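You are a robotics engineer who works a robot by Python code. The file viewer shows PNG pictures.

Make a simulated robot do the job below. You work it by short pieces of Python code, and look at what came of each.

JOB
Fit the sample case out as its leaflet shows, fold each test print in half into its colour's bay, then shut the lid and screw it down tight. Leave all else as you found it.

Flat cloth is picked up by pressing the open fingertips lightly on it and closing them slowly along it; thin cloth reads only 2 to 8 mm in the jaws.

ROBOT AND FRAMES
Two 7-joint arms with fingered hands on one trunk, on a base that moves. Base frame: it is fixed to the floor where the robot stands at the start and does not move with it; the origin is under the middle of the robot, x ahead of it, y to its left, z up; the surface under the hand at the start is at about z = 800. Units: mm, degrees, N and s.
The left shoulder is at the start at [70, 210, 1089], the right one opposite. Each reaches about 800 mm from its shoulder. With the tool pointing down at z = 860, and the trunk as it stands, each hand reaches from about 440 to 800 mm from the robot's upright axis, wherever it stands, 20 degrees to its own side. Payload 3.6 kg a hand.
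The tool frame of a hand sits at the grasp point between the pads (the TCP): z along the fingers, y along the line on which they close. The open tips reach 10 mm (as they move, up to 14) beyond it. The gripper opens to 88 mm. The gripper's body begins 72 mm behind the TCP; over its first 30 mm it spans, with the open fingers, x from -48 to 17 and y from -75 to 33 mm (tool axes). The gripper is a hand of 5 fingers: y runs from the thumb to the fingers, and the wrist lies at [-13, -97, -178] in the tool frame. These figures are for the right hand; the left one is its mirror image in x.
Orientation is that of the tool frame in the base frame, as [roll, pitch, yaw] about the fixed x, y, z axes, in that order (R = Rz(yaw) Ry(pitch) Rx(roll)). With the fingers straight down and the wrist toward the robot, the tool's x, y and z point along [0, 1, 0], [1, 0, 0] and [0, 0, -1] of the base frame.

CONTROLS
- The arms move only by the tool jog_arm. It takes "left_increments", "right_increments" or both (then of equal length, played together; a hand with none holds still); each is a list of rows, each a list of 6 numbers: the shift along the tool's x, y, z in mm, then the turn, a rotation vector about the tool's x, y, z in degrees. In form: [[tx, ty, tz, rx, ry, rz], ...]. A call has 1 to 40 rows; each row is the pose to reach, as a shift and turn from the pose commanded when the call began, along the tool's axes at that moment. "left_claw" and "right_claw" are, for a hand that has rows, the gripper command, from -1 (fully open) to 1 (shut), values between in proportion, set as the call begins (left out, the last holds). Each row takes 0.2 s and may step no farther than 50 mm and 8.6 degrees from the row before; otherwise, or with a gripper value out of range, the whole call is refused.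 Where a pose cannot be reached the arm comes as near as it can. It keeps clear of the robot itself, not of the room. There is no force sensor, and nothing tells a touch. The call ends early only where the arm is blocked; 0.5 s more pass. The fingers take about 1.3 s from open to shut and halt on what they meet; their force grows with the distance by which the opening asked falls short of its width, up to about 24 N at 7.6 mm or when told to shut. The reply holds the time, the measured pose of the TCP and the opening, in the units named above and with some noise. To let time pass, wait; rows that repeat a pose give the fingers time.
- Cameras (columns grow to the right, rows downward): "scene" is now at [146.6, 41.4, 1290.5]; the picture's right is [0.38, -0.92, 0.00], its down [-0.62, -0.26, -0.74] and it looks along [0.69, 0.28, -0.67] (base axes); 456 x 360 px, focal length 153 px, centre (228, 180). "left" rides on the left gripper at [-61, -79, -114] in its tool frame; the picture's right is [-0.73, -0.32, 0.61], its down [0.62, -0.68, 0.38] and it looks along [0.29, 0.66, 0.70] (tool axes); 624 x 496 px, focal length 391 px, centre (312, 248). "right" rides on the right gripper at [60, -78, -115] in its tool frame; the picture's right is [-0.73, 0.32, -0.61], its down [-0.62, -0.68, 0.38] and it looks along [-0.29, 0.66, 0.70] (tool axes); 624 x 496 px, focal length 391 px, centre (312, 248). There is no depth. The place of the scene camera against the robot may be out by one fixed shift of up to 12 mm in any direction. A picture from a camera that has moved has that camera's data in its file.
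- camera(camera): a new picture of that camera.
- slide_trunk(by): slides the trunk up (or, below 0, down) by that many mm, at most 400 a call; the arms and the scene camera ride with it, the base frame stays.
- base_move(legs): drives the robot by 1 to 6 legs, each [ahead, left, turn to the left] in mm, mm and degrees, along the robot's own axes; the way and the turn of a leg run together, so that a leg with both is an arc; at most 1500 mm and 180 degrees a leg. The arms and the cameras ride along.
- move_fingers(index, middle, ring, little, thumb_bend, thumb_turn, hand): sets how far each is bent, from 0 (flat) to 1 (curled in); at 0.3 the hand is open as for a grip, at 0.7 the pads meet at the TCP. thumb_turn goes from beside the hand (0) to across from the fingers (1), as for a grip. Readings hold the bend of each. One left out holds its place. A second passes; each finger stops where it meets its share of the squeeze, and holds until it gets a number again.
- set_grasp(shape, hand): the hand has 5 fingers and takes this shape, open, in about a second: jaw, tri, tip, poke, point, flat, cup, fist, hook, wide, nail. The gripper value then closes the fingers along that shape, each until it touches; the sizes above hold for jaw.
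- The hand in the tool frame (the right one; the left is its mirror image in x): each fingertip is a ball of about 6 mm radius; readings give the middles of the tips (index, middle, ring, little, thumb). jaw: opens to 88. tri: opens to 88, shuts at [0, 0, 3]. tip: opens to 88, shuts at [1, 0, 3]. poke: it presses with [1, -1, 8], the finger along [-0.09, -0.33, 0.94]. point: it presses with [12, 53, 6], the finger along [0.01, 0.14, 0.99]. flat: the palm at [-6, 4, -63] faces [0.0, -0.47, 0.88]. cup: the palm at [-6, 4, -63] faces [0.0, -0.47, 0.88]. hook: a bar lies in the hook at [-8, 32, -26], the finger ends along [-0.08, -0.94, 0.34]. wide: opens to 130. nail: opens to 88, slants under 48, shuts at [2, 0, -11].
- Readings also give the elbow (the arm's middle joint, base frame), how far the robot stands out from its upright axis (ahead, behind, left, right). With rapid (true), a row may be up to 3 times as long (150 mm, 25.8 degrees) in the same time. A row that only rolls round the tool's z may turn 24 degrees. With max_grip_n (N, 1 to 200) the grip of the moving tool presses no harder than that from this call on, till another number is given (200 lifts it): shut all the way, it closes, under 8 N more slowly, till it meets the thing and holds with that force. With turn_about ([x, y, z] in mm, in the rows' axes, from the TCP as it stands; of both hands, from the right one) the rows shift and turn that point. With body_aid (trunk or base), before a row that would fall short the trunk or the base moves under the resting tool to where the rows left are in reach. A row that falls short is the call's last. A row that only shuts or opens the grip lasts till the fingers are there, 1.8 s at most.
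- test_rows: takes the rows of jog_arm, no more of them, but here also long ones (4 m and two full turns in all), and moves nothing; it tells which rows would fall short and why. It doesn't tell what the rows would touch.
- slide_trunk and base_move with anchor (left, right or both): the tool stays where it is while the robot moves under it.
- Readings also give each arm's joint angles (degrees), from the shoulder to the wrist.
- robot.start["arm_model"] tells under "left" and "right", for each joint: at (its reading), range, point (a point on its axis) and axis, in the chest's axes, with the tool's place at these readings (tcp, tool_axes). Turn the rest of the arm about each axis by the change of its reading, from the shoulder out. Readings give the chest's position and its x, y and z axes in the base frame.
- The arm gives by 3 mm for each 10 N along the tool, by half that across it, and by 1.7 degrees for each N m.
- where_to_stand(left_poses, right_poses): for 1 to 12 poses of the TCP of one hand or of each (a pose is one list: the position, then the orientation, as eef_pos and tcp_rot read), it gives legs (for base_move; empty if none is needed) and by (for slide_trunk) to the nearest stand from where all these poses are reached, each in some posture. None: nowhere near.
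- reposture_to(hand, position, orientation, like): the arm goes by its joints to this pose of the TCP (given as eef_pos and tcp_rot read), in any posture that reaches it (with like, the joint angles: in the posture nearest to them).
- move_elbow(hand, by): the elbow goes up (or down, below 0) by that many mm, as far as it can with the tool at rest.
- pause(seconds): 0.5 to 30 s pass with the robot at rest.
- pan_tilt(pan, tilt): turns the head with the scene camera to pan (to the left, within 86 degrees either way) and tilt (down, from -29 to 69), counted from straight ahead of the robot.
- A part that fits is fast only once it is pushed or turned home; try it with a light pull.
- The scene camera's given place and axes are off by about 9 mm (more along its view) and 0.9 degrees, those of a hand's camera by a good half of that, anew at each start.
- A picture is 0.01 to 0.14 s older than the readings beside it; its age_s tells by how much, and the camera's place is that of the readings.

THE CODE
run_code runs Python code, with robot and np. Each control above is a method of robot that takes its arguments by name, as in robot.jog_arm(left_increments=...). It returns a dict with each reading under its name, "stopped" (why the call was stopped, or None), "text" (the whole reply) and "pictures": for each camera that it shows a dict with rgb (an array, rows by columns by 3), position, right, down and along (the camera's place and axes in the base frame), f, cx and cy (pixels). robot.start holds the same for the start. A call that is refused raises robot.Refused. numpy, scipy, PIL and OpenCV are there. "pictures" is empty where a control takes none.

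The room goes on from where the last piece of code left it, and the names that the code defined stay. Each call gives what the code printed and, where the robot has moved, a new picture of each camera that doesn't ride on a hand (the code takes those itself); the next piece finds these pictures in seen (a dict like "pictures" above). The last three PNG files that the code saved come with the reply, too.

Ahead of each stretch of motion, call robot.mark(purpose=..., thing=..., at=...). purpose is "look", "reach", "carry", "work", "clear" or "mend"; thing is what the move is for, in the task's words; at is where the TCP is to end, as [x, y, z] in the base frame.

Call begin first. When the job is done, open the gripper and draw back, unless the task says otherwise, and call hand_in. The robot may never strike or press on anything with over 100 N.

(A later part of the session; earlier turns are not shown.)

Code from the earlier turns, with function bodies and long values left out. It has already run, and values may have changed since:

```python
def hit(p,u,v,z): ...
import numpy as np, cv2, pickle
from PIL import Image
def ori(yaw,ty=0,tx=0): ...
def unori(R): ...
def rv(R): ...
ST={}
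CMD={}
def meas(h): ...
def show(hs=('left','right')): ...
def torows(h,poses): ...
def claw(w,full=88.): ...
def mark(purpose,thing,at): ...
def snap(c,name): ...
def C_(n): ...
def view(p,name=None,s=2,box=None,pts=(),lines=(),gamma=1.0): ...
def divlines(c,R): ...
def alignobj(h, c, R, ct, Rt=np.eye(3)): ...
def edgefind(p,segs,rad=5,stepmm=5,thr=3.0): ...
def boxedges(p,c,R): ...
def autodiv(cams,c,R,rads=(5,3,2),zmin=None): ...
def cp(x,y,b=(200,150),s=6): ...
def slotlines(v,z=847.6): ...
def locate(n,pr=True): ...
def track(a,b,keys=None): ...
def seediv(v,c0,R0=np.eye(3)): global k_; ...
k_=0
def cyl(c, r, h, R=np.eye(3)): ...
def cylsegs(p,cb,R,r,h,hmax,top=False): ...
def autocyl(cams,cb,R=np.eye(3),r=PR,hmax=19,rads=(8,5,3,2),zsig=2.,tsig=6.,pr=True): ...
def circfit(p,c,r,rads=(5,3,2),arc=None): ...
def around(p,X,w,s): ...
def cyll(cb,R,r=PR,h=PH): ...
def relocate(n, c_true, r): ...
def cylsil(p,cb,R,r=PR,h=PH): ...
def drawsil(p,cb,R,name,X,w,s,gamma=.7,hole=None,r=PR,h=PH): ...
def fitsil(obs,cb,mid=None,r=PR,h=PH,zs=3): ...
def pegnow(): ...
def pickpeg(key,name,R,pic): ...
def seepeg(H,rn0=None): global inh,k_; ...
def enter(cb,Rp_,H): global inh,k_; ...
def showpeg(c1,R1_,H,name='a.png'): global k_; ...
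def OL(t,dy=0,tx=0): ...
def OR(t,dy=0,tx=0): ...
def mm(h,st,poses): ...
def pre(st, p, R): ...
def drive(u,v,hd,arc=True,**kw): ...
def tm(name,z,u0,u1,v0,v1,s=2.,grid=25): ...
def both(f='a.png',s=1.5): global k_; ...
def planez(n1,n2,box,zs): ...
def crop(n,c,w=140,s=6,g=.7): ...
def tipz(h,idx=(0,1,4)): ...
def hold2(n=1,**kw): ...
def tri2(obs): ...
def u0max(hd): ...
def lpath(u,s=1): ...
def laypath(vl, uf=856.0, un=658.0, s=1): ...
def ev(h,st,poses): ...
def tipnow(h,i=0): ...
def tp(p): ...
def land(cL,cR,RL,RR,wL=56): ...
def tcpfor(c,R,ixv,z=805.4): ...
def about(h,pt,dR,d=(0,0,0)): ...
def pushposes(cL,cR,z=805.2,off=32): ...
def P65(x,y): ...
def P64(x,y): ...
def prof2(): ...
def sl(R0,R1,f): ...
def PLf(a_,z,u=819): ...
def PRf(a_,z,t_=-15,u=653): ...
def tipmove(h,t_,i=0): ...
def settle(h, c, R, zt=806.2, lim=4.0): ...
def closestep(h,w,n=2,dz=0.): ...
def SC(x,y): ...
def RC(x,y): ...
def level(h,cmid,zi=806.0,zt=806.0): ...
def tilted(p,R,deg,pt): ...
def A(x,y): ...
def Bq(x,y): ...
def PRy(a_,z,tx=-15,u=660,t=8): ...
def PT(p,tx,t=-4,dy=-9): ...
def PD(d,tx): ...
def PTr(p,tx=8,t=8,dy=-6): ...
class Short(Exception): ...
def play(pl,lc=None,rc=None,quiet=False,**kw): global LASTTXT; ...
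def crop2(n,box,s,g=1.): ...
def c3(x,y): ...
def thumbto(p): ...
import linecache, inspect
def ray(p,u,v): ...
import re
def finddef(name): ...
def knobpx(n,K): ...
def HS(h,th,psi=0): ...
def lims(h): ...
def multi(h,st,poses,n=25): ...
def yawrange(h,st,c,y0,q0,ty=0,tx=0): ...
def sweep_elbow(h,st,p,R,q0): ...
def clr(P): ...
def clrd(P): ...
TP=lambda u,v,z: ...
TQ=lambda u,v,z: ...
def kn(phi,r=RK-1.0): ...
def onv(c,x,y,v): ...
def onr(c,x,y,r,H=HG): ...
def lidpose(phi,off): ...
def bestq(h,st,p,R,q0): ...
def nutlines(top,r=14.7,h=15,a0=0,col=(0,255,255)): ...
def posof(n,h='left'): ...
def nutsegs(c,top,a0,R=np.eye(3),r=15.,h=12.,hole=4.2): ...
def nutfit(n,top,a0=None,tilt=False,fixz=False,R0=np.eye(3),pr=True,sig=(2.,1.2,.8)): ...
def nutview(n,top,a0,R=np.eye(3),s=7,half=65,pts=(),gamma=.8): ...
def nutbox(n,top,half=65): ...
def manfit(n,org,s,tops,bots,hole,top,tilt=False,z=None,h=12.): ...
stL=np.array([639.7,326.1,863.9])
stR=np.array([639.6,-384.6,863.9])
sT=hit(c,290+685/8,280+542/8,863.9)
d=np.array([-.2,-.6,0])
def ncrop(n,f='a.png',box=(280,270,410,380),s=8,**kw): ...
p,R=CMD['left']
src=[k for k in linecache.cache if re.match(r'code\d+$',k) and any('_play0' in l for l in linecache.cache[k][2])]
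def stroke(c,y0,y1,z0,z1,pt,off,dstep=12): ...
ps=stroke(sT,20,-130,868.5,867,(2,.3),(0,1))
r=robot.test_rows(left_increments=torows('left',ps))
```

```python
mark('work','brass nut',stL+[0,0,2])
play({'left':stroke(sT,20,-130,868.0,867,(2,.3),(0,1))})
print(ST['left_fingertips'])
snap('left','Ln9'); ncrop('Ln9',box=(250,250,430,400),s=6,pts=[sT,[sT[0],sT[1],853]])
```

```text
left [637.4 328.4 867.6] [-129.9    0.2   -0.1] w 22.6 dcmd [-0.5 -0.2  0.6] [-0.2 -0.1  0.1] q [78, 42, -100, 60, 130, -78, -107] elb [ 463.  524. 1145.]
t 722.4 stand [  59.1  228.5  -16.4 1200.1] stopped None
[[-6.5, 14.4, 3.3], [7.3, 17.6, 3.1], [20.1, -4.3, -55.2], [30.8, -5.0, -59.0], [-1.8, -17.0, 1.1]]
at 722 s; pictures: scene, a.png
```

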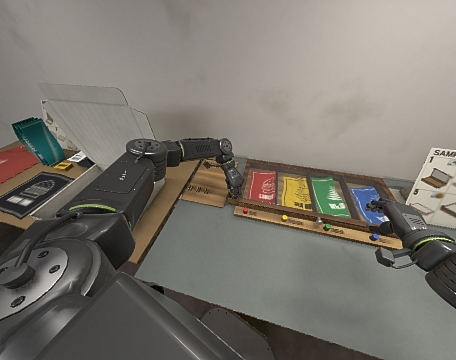

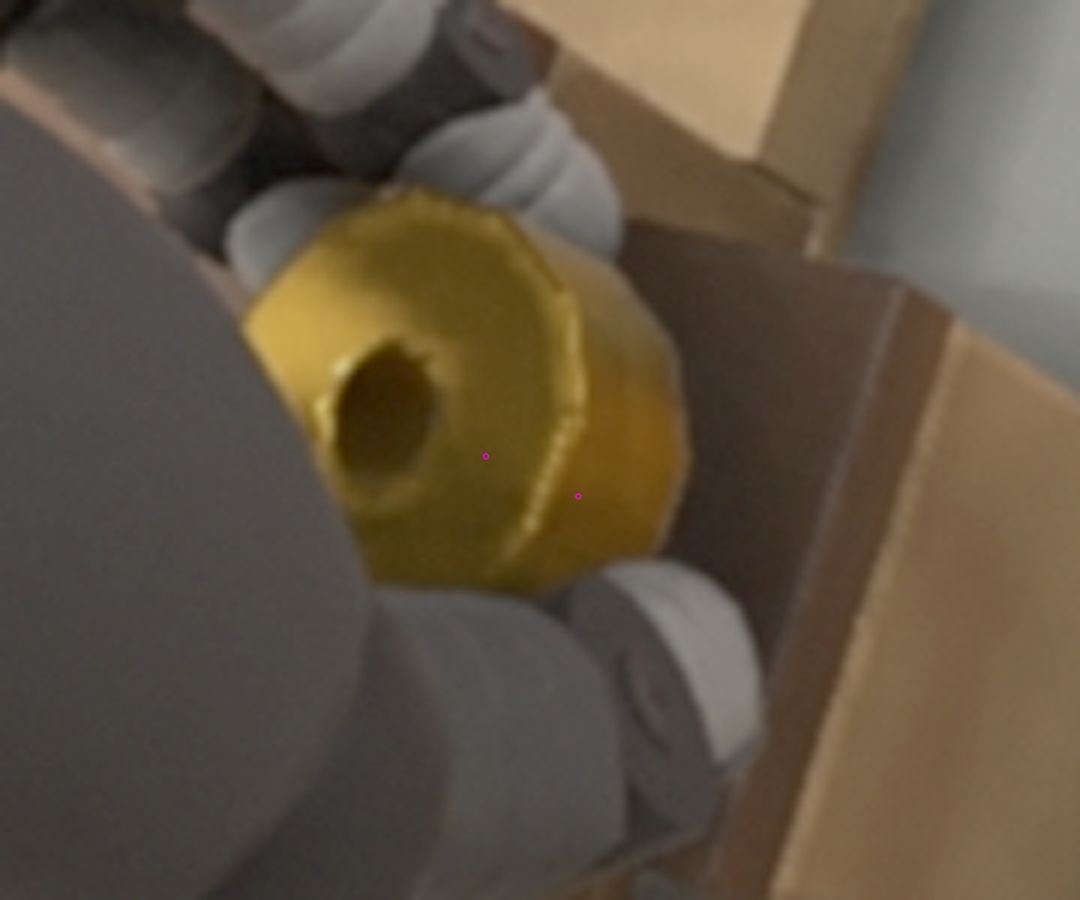

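```python
tops=[(412,185),(510,212),(574,292),(588,412),(538,532),(243,322),(315,240)]; bots=[(620,270),(678,358),(692,460),(655,560)]
g=np.array([sT[0],sT[1],873.])
t9,a9,R9=manfit('Ln9',(250,250),6,tops,bots,[(380,418)],g); _=manfit('Ln9',(250,250),6,tops,bots,[(380,418)],g,tilt=True)
def axz(n,px,ax):
    c=C_(n); d=ray(c,*px); o=c['position']; t=np.dot(np.asarray(ax)[:2]-o[:2],d[:2])/np.dot(d[:2],d[:2]); X=o+d*t; return np.round(X[2],1),np.round(np.linalg.norm(X[:2]-np.asarray(ax)[:2]),1)
print(axz('Ln7',(280+345/8,270+438/8),sT),axz('Ln8',(280+300/8,270+435/8),sT),axz('Ln9',(250+380/6,250+418/6),sT))
c=C_('Ln9'); print('ear corner',hit(c,250+905/6,250+283/6,853))
c=C_('Ln6'); print('ear corners Ln6',[np.round(hit(c,230+x/4,220+y/4,853),1) for x,y in ((752,326),(828,682),(505,742))])
for n,pp in (('Ln7',[(872,90),(1003,868)]),('Ln8',[(836,88),(968,866)])): print(n,[np.round(hit(C_(n),280+x/8,270+y/8,853),1) for x,y in pp])
```

```text
Ln9 top [639.7 326.6 875.1] a 17.0 tilt [-0. -0.] tool [ 2.9 -0.1 -7.5] rms 1.09
Ln9 top [639.6 326.6 875.1] a 17.2 tilt [-0.4 -0.6] tool [ 2.9 -0.  -7.5] rms 1.09
(np.float64(876.3), np.float64(0.4)) (np.float64(875.9), np.float64(0.4)) (np.float64(875.0), np.float64(0.4))
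ear corner [619.47 345.31 853.  ]
ear corners Ln6 [array([659. , 306.5, 853. ]), array([619. , 306.4, 853. ]), array([619., 346., 853.])]
Ln7 [array([659.3, 307. , 853. ]), array([618.9, 307.2, 853. ])]
Ln8 [array([659. , 306.7, 853. ]), array([618.8, 306.6, 853. ])]
at 722 s; pictures: none, as the robot has not moved
```

```python
p,R=CMD['left']
play({'left':[(p+[0,0,z],R) for z in (2.5,5)]})
print(ST['left_fingertips'])
snap('left','Ln10'); ncrop('Ln10',box=(250,250,430,400),s=6,pts=[sT,[sT[0],sT[1],853],[sT[0],sT[1],875]])
```

```text
left [638.3 328.5 868.6] [-130.1   -0.1   -0. ] w 22.1 dcmd [ 0.4 -0.1 -3.4] [ 0.1  0.1 -0.1] q [78, 43, -100, 60, 129, -78, -107] elb [ 467.  524. 1145.]
t 723.1 stand [  59.9  227.8  -16.4 1199.9] stopped None
[[-8.3, 15.9, 3.5], [7.3, 17.6, 3.1], [20.1, -4.3, -55.2], [30.8, -5.0, -59.0], [0.6, -16.8, 2.1]]
at 723 s; pictures: scene, a.png
```

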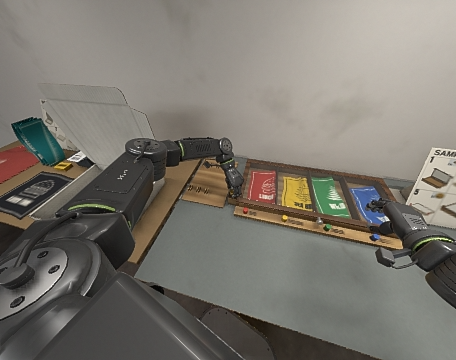

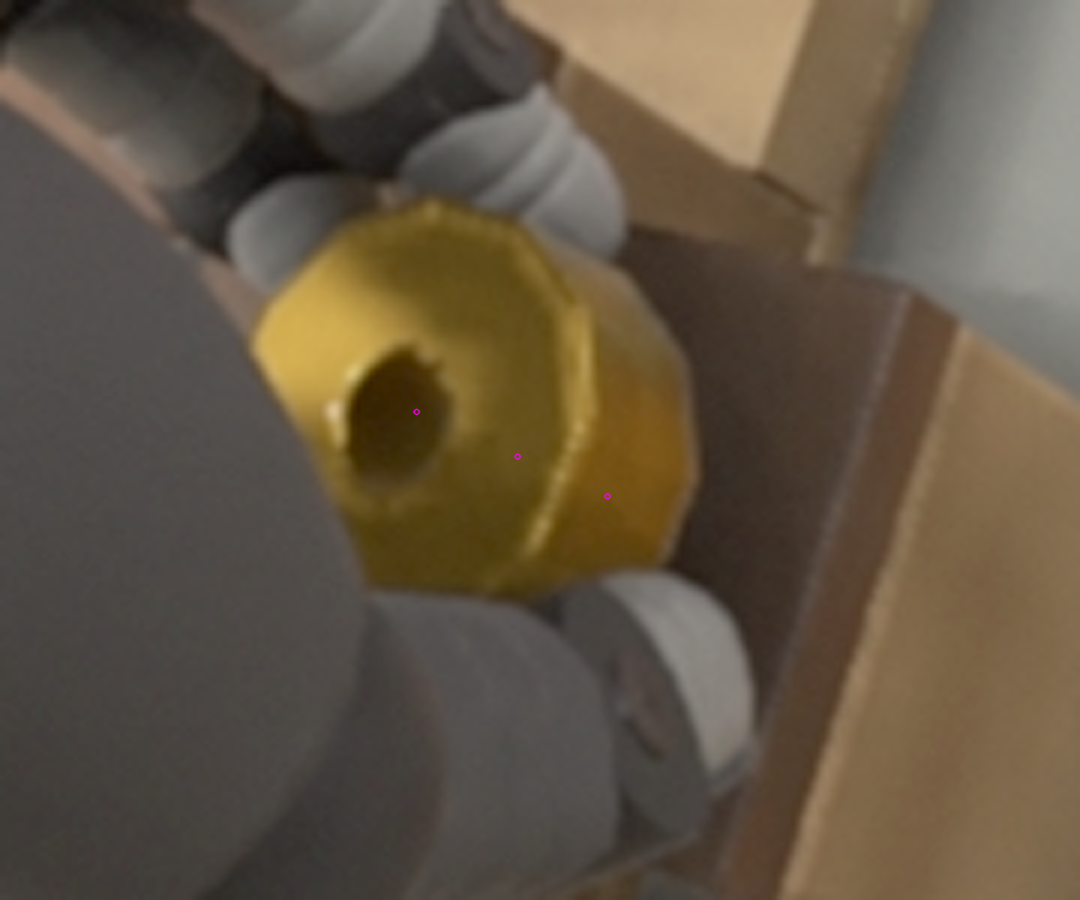

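```python
def cycle(c,ztop,y0=22,y1=-130,off=(0,.6),grip=10,dz=1.,pt=(.5,0),zmin=863.5,w=42,ycur=None):
    z0=max(ztop-3,zmin); z1=max(ztop-3-dz,zmin)
    ycur=unori(CMD['left'][1])[0] if ycur is None else ycur
    back=stroke(c,ycur,y0,z0+.5,z0,pt,off,dstep=19)
    first=(np.r_[CMD['left'][0][:2],(CMD['left'][0][2]+z0)/2],CMD['left'][1])
    play({'left':[first]+back},lc=claw(w),quiet=True)
    a=meas('left')[0]-CMD['left'][0]; t0=ST['time']
    play({'left':[back[-1]]*2+stroke(c,y0,y1,z0,z1,pt,off,dstep=15.5)},lc=1,max_grip_n=grip,quiet=True)
    print('t',t0,ST['time'],'back dcmd',np.round(a,1),'end dcmd',np.round(meas('left')[0]-CMD['left'][0],1),np.round(rv(meas('left')[1]@CMD['left'][1].T),1),'w',ST['left_width'],[ST['left_fingertips'][i] for i in (0,1,4)],'q',np.round(ST['left_joint angles']).astype(int).tolist())
cycle(sT,875)
snap('left','Ln11'); ncrop('Ln11',box=(250,250,430,400),s=6,pts=[sT,[sT[0],sT[1],853],[sT[0],sT[1],875]])
```

```text
Traceback (most recent call last):
  File "code408", line 11, in <module>
    cycle(sT,875)
    ~~~~~^^^^^^^^
  File "code408", line 7, in cycle
    play({'left':[first]+back},lc=claw(w),quiet=True)
    ~~~~^^^^^^^^^^^^^^^^^^^^^^^^^^^^^^^^^^^^^^^^^^^^^
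  File "code315", line 5, in play
    r=_play0(pl,lc=lc,rc=rc,quiet=quiet,**kw); LASTTXT=r['text']
Refused: row 2 steps farther than a row can; nothing moved
at 723 s; pictures: scene
```

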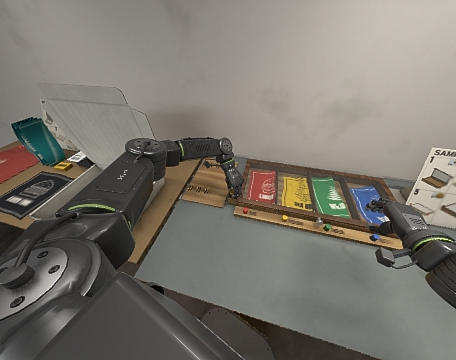

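```python
def cycle(c,ztop,y0=22,y1=-130,off=(0,.6),grip=10,dz=1.,pt=(.5,0),zmin=863.5,w=42,fstep=15.5):
    z0=max(ztop-3,zmin); z1=max(ztop-3-dz,zmin)
    R=CMD['left'][1]; ycur=np.degrees(np.arctan2(R[1,1],R[0,1]))
    first=stroke(c,ycur+.01,ycur,z0,z0,pt,off)[0]
    back=stroke(c,ycur,y0,z0,z0,pt,off,dstep=19.5)
    play({'left':[first]+back},lc=claw(w),quiet=True)
    a=meas('left')[0]-CMD['left'][0]; t0=ST['time']
    play({'left':[back[-1]]*2+stroke(c,y0,y1,z0,z1,pt,off,dstep=fstep)},lc=1,max_grip_n=grip,quiet=True)
    print('t',t0,ST['time'],'back dcmd',np.round(a,1),'end dcmd',np.round(meas('left')[0]-CMD['left'][0],1),np.round(rv(meas('left')[1]@CMD['left'][1].T),1),'w',ST['left_width'],[ST['left_fingertips'][i] for i in (0,1,4)],'q',np.round(ST['left_joint angles']).astype(int).tolist())
cycle(sT,875)
snap('left','Ln11'); ncrop('Ln11',box=(250,250,430,400),s=6,pts=[sT,[sT[0],sT[1],853],[sT[0],sT[1],875]])
```

```text
t 725.5 729.4 back dcmd [0.7 0.9 0.1] end dcmd [ 0.5 -2.6 -0.3] [-0.2 -0.1  0.1] w 20.7 [[-7.6, 16.0, 4.3], [7.3, 16.1, 2.7], [-0.2, -18.2, 1.4]] q [78, 42, -98, 60, 128, -78, -106]
at 729 s; pictures: scene, a.png
```

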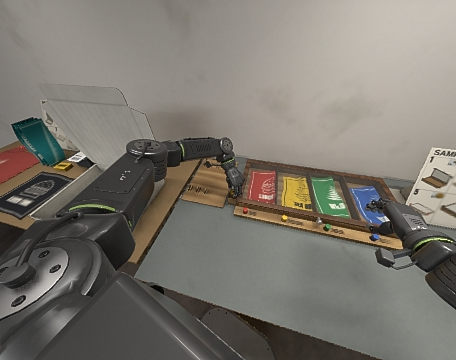

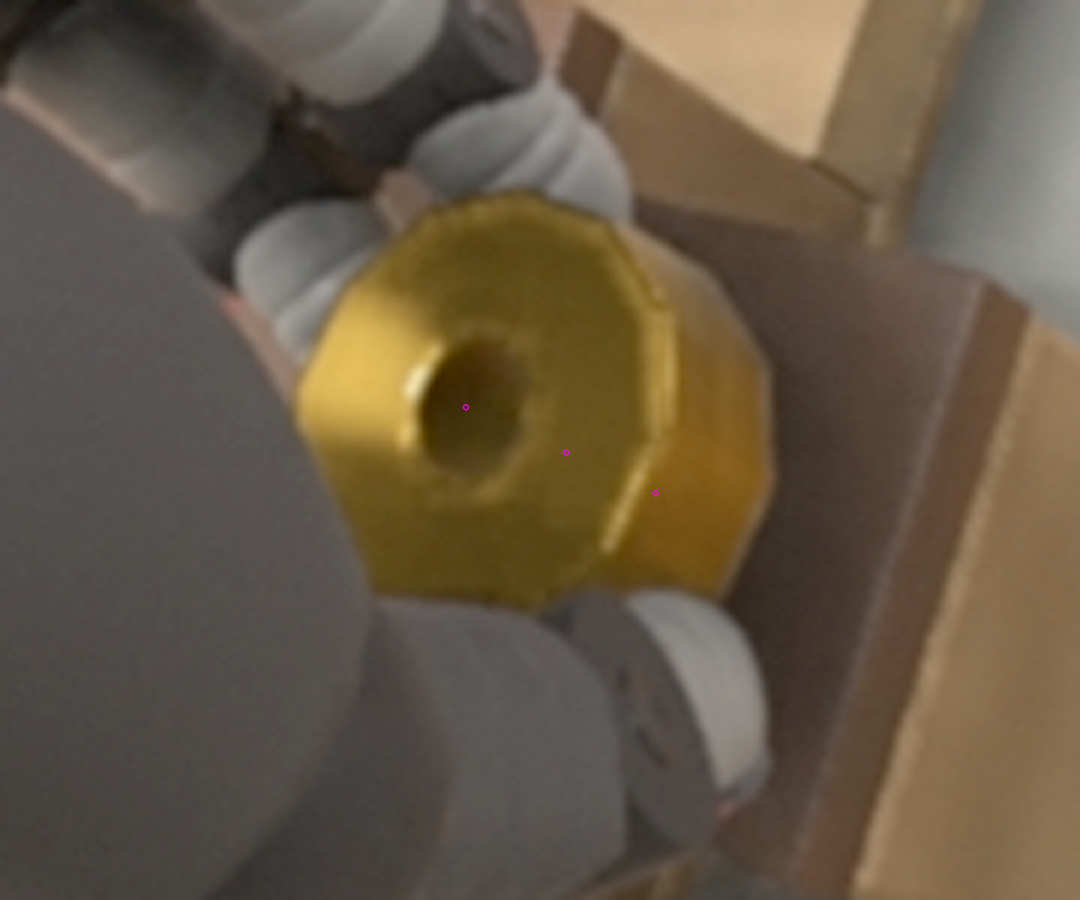

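```python
def nutz(n,org,s,corner,hole,Cw,ax):
    c=dict(C_(n)); d=ray(c,org[0]+corner[0]/s,org[1]+corner[1]/s); w=np.asarray(Cw)-c['position']; c['position']=c['position']+(w-d*(w@d))
    d=ray(c,org[0]+hole[0]/s,org[1]+hole[1]/s); o=c['position']; t=np.dot(ax[:2]-o[:2],d[:2])/np.dot(d[:2],d[:2]); X=o+d*t
    return round(X[2],2),round(np.linalg.norm(X[:2]-ax[:2]),1)
axL=np.array([639.1,326.3,0])
Cw=[619,346.2,853]
print(nutz('Ln9',(250,250),6,(905,283),(380,418),Cw,axL),nutz('Ln10',(250,250),6,(912,288),(392,420),Cw,axL),nutz('Ln11',(250,250),6,(987,277),(468,410),Cw,axL))
print(nutz('Ln7',(280,270),8,(872,90),(345,438),[659,306.4,853],axL),nutz('Ln8',(280,270),8,(836,88),(300,435),[659,306.4,853],axL))
```

```text
(np.float64(874.12), np.float64(0.0)) (np.float64(874.35), np.float64(0.1)) (np.float64(873.64), np.float64(0.3))
(np.float64(875.32), np.float64(0.0)) (np.float64(875.51), np.float64(0.0))
at 729 s; pictures: none, as the robot has not moved
```

```python
zt=873.6
for i in range(4):
    cycle(sT,zt+.6,dz=.8,off=(-.3,1.2),fstep=17); zt-=.8
    snap('left','Ln%d'%(12+i))
ims=[view(C_('Ln%d'%i),None,s=5,box=(270,260,430,380),gamma=.7) for i in (12,13,14,15)]
Image.fromarray(np.vstack([np.hstack(ims[:2]),np.hstack(ims[2:])])).save('a.png')
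```

```text
t 732.9 736.4 back dcmd [ 0.4 -0.7  0. ] end dcmd [-0.  -3.3 -0. ] [-0.3 -0.1  0.1] w 19.3 [[-7.0, 15.1, 4.3], [7.2, 15.5, 3.7], [0.2, -19.0, 2.6]] q [80, 42, -102, 60, 131, -77, -107]
t 739.8 743.3 back dcmd [-0.3 -1.9 -0. ] end dcmd [-0.8 -2.3 -0.2] [-0.4  0.   0.3] w 22.0 [[-7.9, 16.2, 3.5], [8.3, 16.9, 3.0], [-2.1, -17.4, 2.1]] q [78, 42, -100, 60, 130, -77, -107]
t 746.9 750.4 back dcmd [ 0.3 -1.3 -0. ] end dcmd [ 0.3  0.5 -1.1] [-0.3  0.1 -0. ] w 23.2 [[-6.9, 17.0, 3.5], [8.1, 17.9, 2.9], [-1.0, -17.7, 1.9]] q [79, 42, -102, 59, 131, -78, -108]
t 753.8 757.3 back dcmd [-0.9  0.3 -0.1] end dcmd [ 1.5 -0.9  0.6] [-0.3 -0.3 -0.1] w 22.6 [[-6.9, 18.5, 2.8], [7.0, 17.6, 2.9], [-1.2, -17.3, 2.0]] q [79, 42, -102, 59, 131, -77, -108]
at 757 s; pictures: scene, a.png
```

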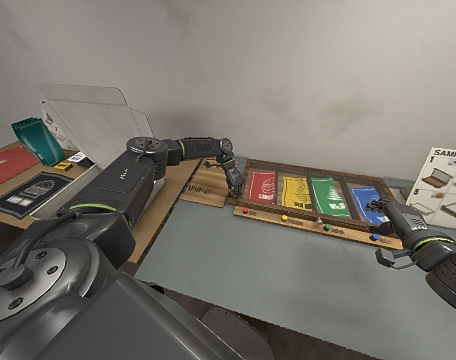

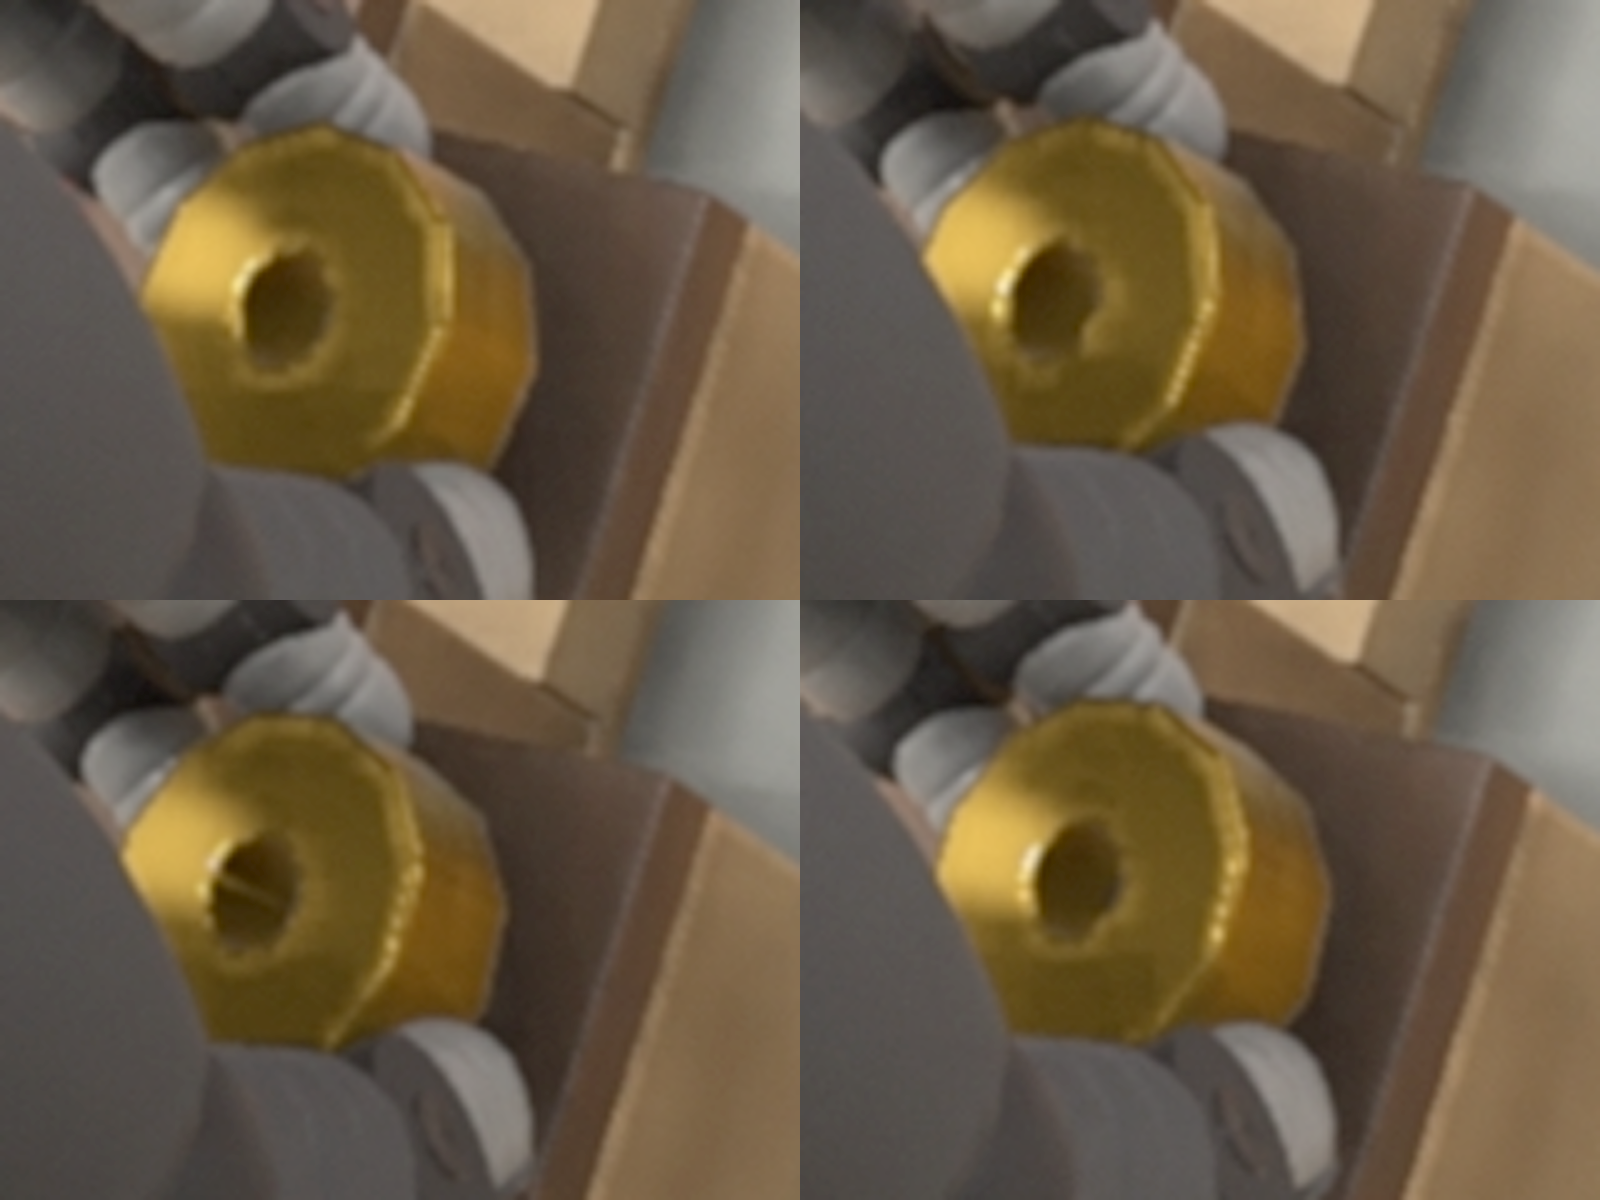

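```python
for n,co,ho in (('Ln12',(707,193),(283,309)),('Ln13',(670,184),(250,298)),('Ln14',(668,173),(252,293)),('Ln15',(690,158),(274,279))):
    print(n,nutz(n,(270,260),5,co,ho,Cw,axL))
```

```text
Ln12 (np.float64(872.79), np.float64(0.2))
Ln13 (np.float64(872.02), np.float64(0.4))
Ln14 (np.float64(871.7), np.float64(0.1))
Ln15 (np.float64(871.48), np.float64(0.1))
at 757 s; pictures: none, as the robot has not moved
```

```python
zt=871.3
for i in range(5):
    cycle(sT,zt+.4,dz=.6,off=(-.2,1.0),fstep=19.1); zt-=.6
    snap('left','Ln%d'%(16+i))
ims=[view(C_('Ln%d'%i),None,s=4,box=(270,260,430,380),gamma=.7) for i in (15,16,17,18,19,20)]
Image.fromarray(np.vstack([np.hstack(ims[:3]),np.hstack(ims[3:])])).save('a.png')
```

```text
t 760.9 764.2 back dcmd [ 0.9  0.1 -0.4] end dcmd [-0.5  0.5 -0.6] [-0.3  0.1  0.5] w 22.2 [[-8.7, 16.1, 4.3], [8.0, 17.8, 1.7], [-2.6, -16.0, 1.7]] q [79, 42, -102, 60, 131, -77, -107]
t 767.6 771.4 back dcmd [ 0.  -0.1 -0.1] end dcmd [ 5.7 -4.9  1.3] [-0.5  0.   0.6] w 11.3 [[-4.8, 4.5, 2.0], [6.9, 12.3, 1.9], [-1.5, -2.2, -0.7]] q [80, 42, -102, 59, 131, -77, -108]
t 775.0 780.1 back dcmd [-3.3  3.3  0.4] end dcmd [ 2.5  0.3 -0.6] [-0.3 -0.2  0.3] w 0.2 [[-5.5, -8.1, -2.1], [7.8, -3.8, 0.0], [-12.8, 1.7, -4.3]] q [79, 42, -102, 59, 131, -77, -108]
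t 783.5 788.1 back dcmd [ 1.3 -4.6  1.3] end dcmd [ 3.6 -1.3  0.2] [-0.2  0.1  0.5] w 0.0 [[-6.8, 0.6, 3.1], [8.1, -3.6, -0.8], [-1.0, -0.8, 1.3]] q [79, 42, -102, 59, 131, -77, -108]
t 791.7 796.6 back dcmd [-2.6  6.4 -0.5] end dcmd [ 1.2 -0.1 -0.7] [-0.3 -0.  -0.1] w 0.2 [[-7.0, -1.3, 2.1], [7.0, 1.1, 3.1], [0.1, -9.9, 2.1]] q [78, 42, -100, 59, 129, -78, -108]
at 797 s; pictures: scene, a.png
```

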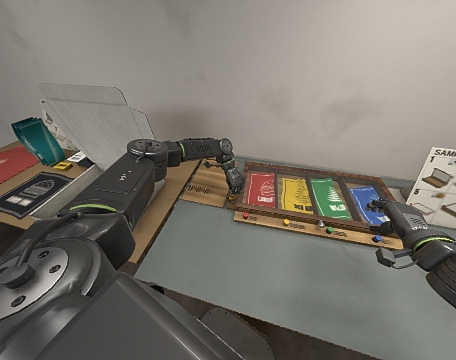

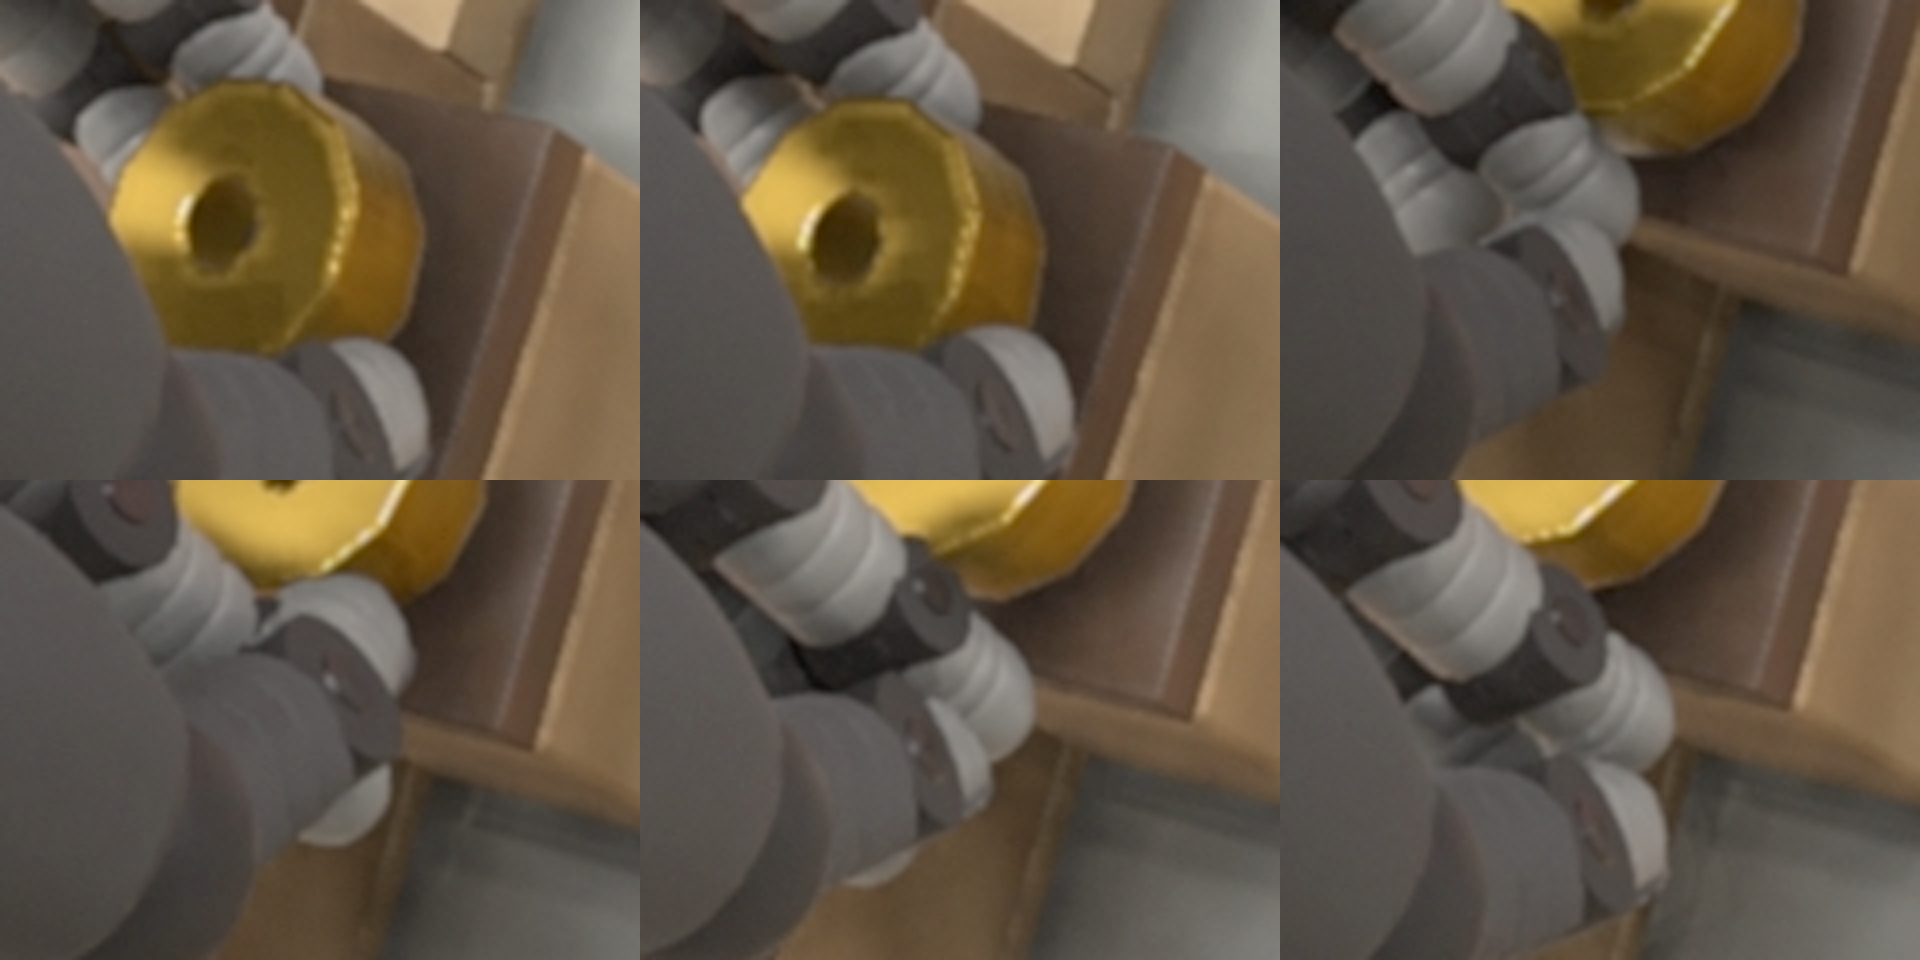

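```python
both('a.png'); show()
view(C_('Sc%d'%k_),'b.png',s=8,box=(190,140,420,260),gamma=.8,pts=[stL,stR,[582,258.8,843],[582,98,843],[582,-62.6,843],[582,-224,843],[909,307,853],[909,-363,853]])
ims=[view(C_('Ln%d'%i),None,s=1,gamma=.8) for i in (15,16,17,18,19,20)]
Image.fromarray(np.vstack([np.hstack(ims[:3]),np.hstack(ims[3:])])).save('c.png')
```

```text
pics 144
left [639.9 327.4 865. ] [-130.1    0.2   -0.2] w 0.2 dcmd [ 1.2 -0.1 -0.7] [-0.3 -0.  -0.1] q [78, 42, -100, 59, 129, -78, -108] elb [ 459.  521. 1146.]
right [ 506.6  -72.4 1034.1] [ -1.3   0.4 -30.1] w 31.9 dcmd [-0.2  0.6  1.1] [-0.  -0.1  0.1] q [74, 67, -86, 135, 14, -55, 78] elb [ 130. -290. 1162.]
t 796.6 stand [  59.5  227.7  -16.4 1199.4] stopped None
at 797 s; pictures: a.png, b.png, c.png
```

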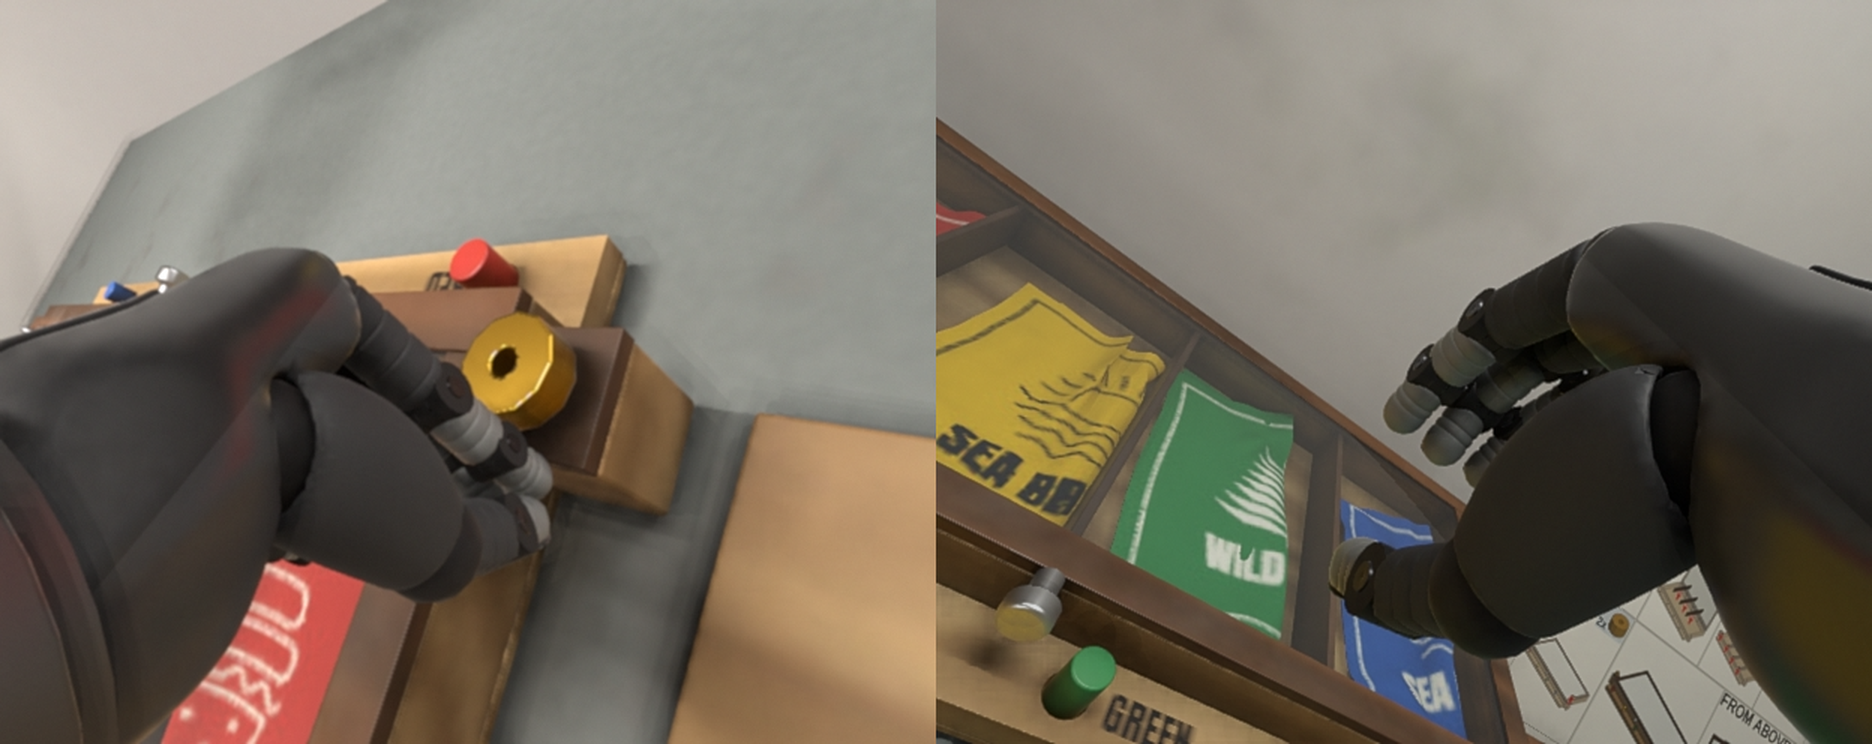

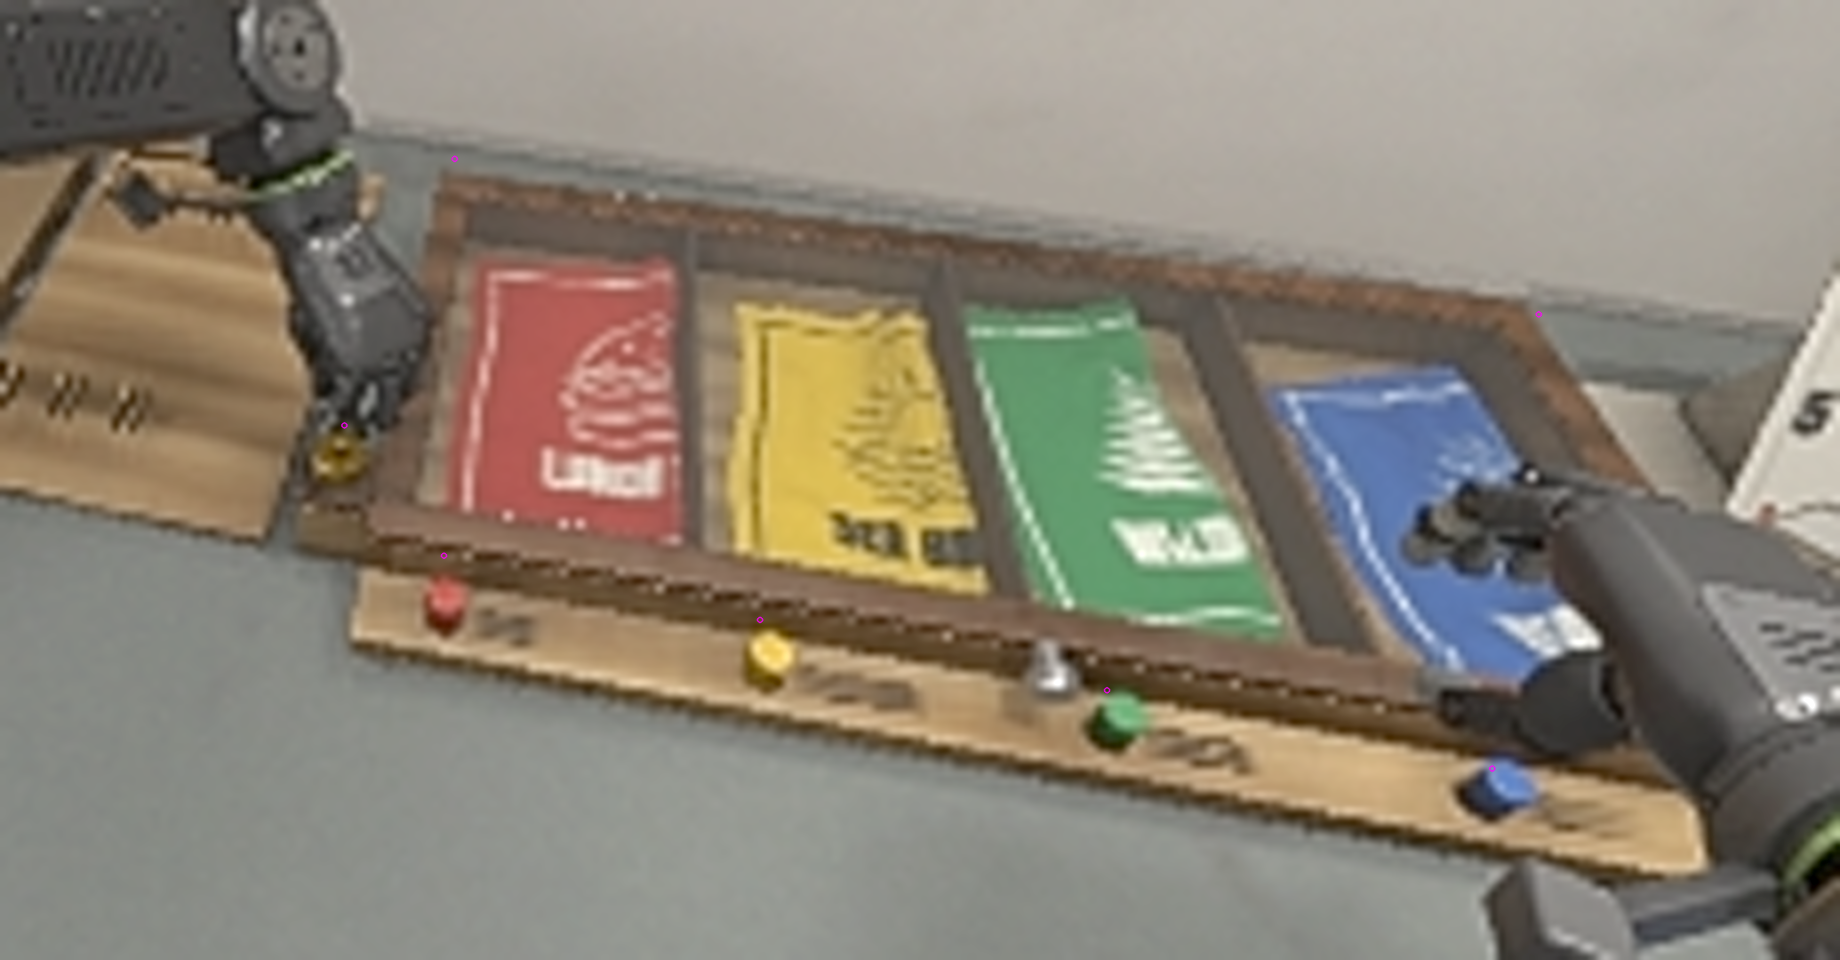

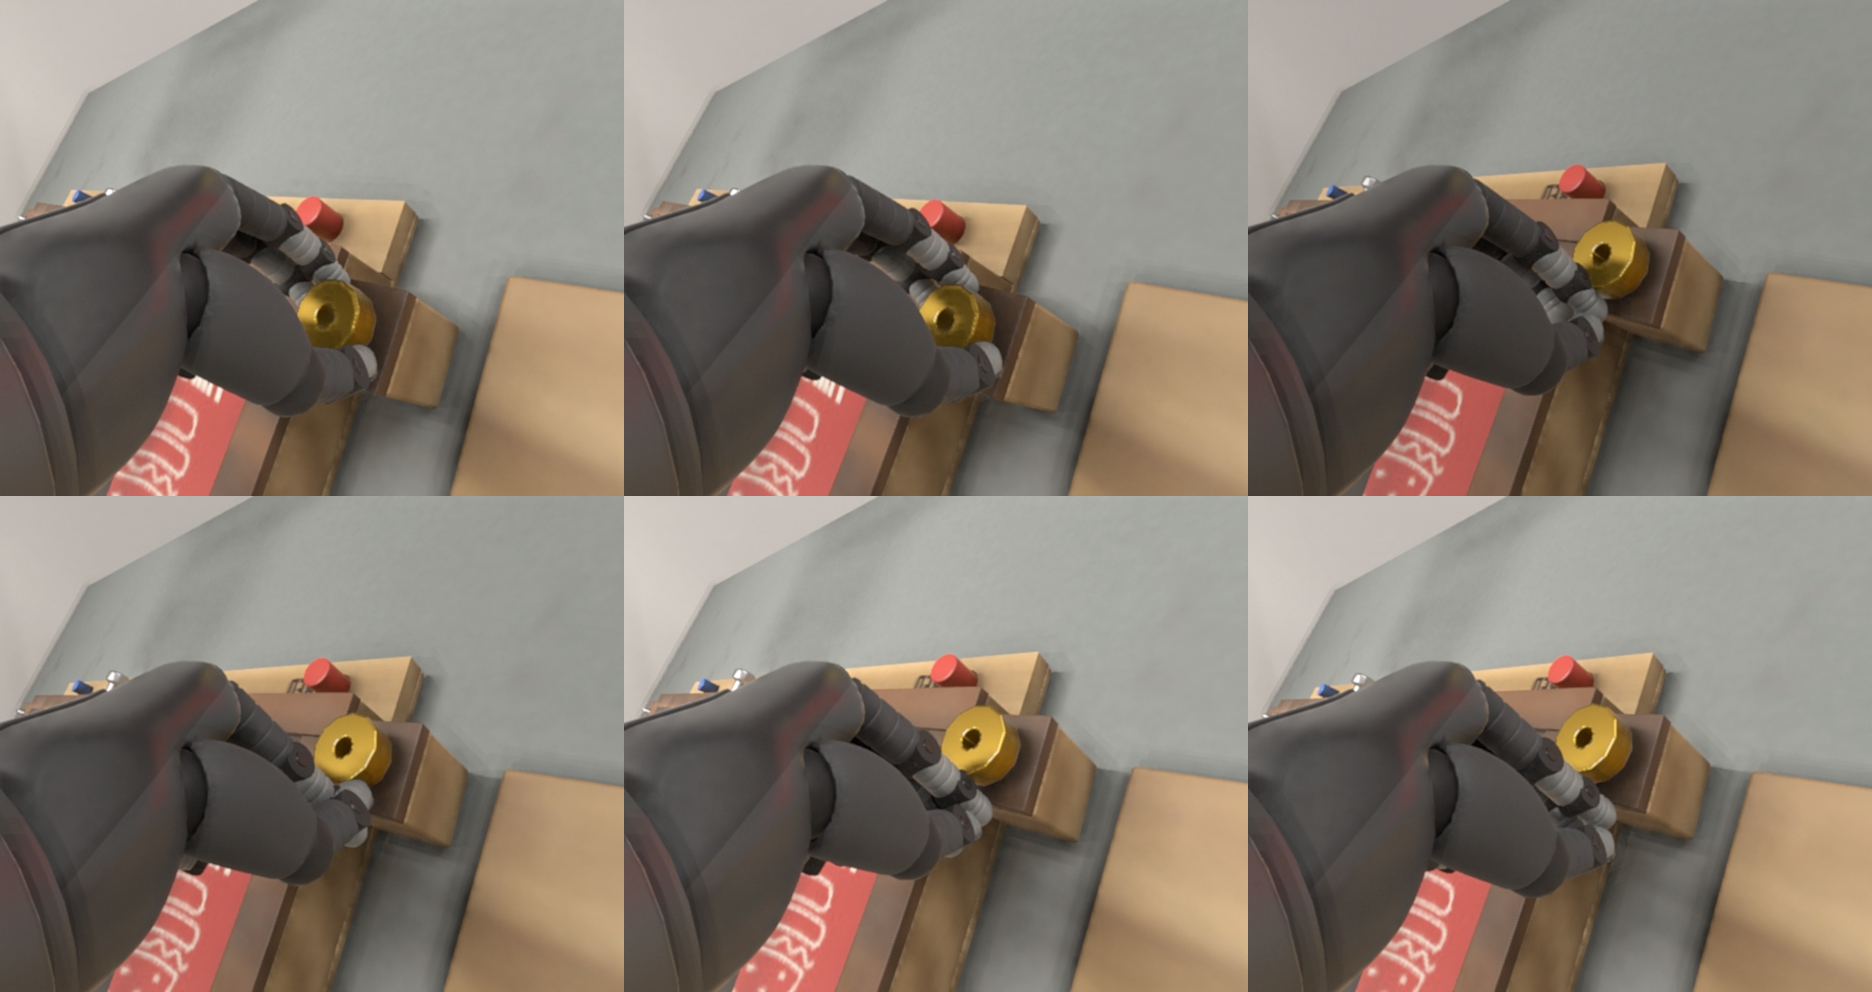

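```python
view(C_('Lc144'),'a.png',s=7,box=(280,140,480,360),gamma=.7)
ims=[view(C_('Ln%d'%i),None,s=5,box=(300,195,460,345),gamma=.7) for i in (17,18,19,20)]
Image.fromarray(np.vstack([np.hstack(ims[:2]),np.hstack(ims[2:])])).save('b.png')
ncrop('Ln16',f='c.png',box=(270,260,430,410),s=6);
```

```text
at 797 s; pictures: a.png, b.png, c.png
```

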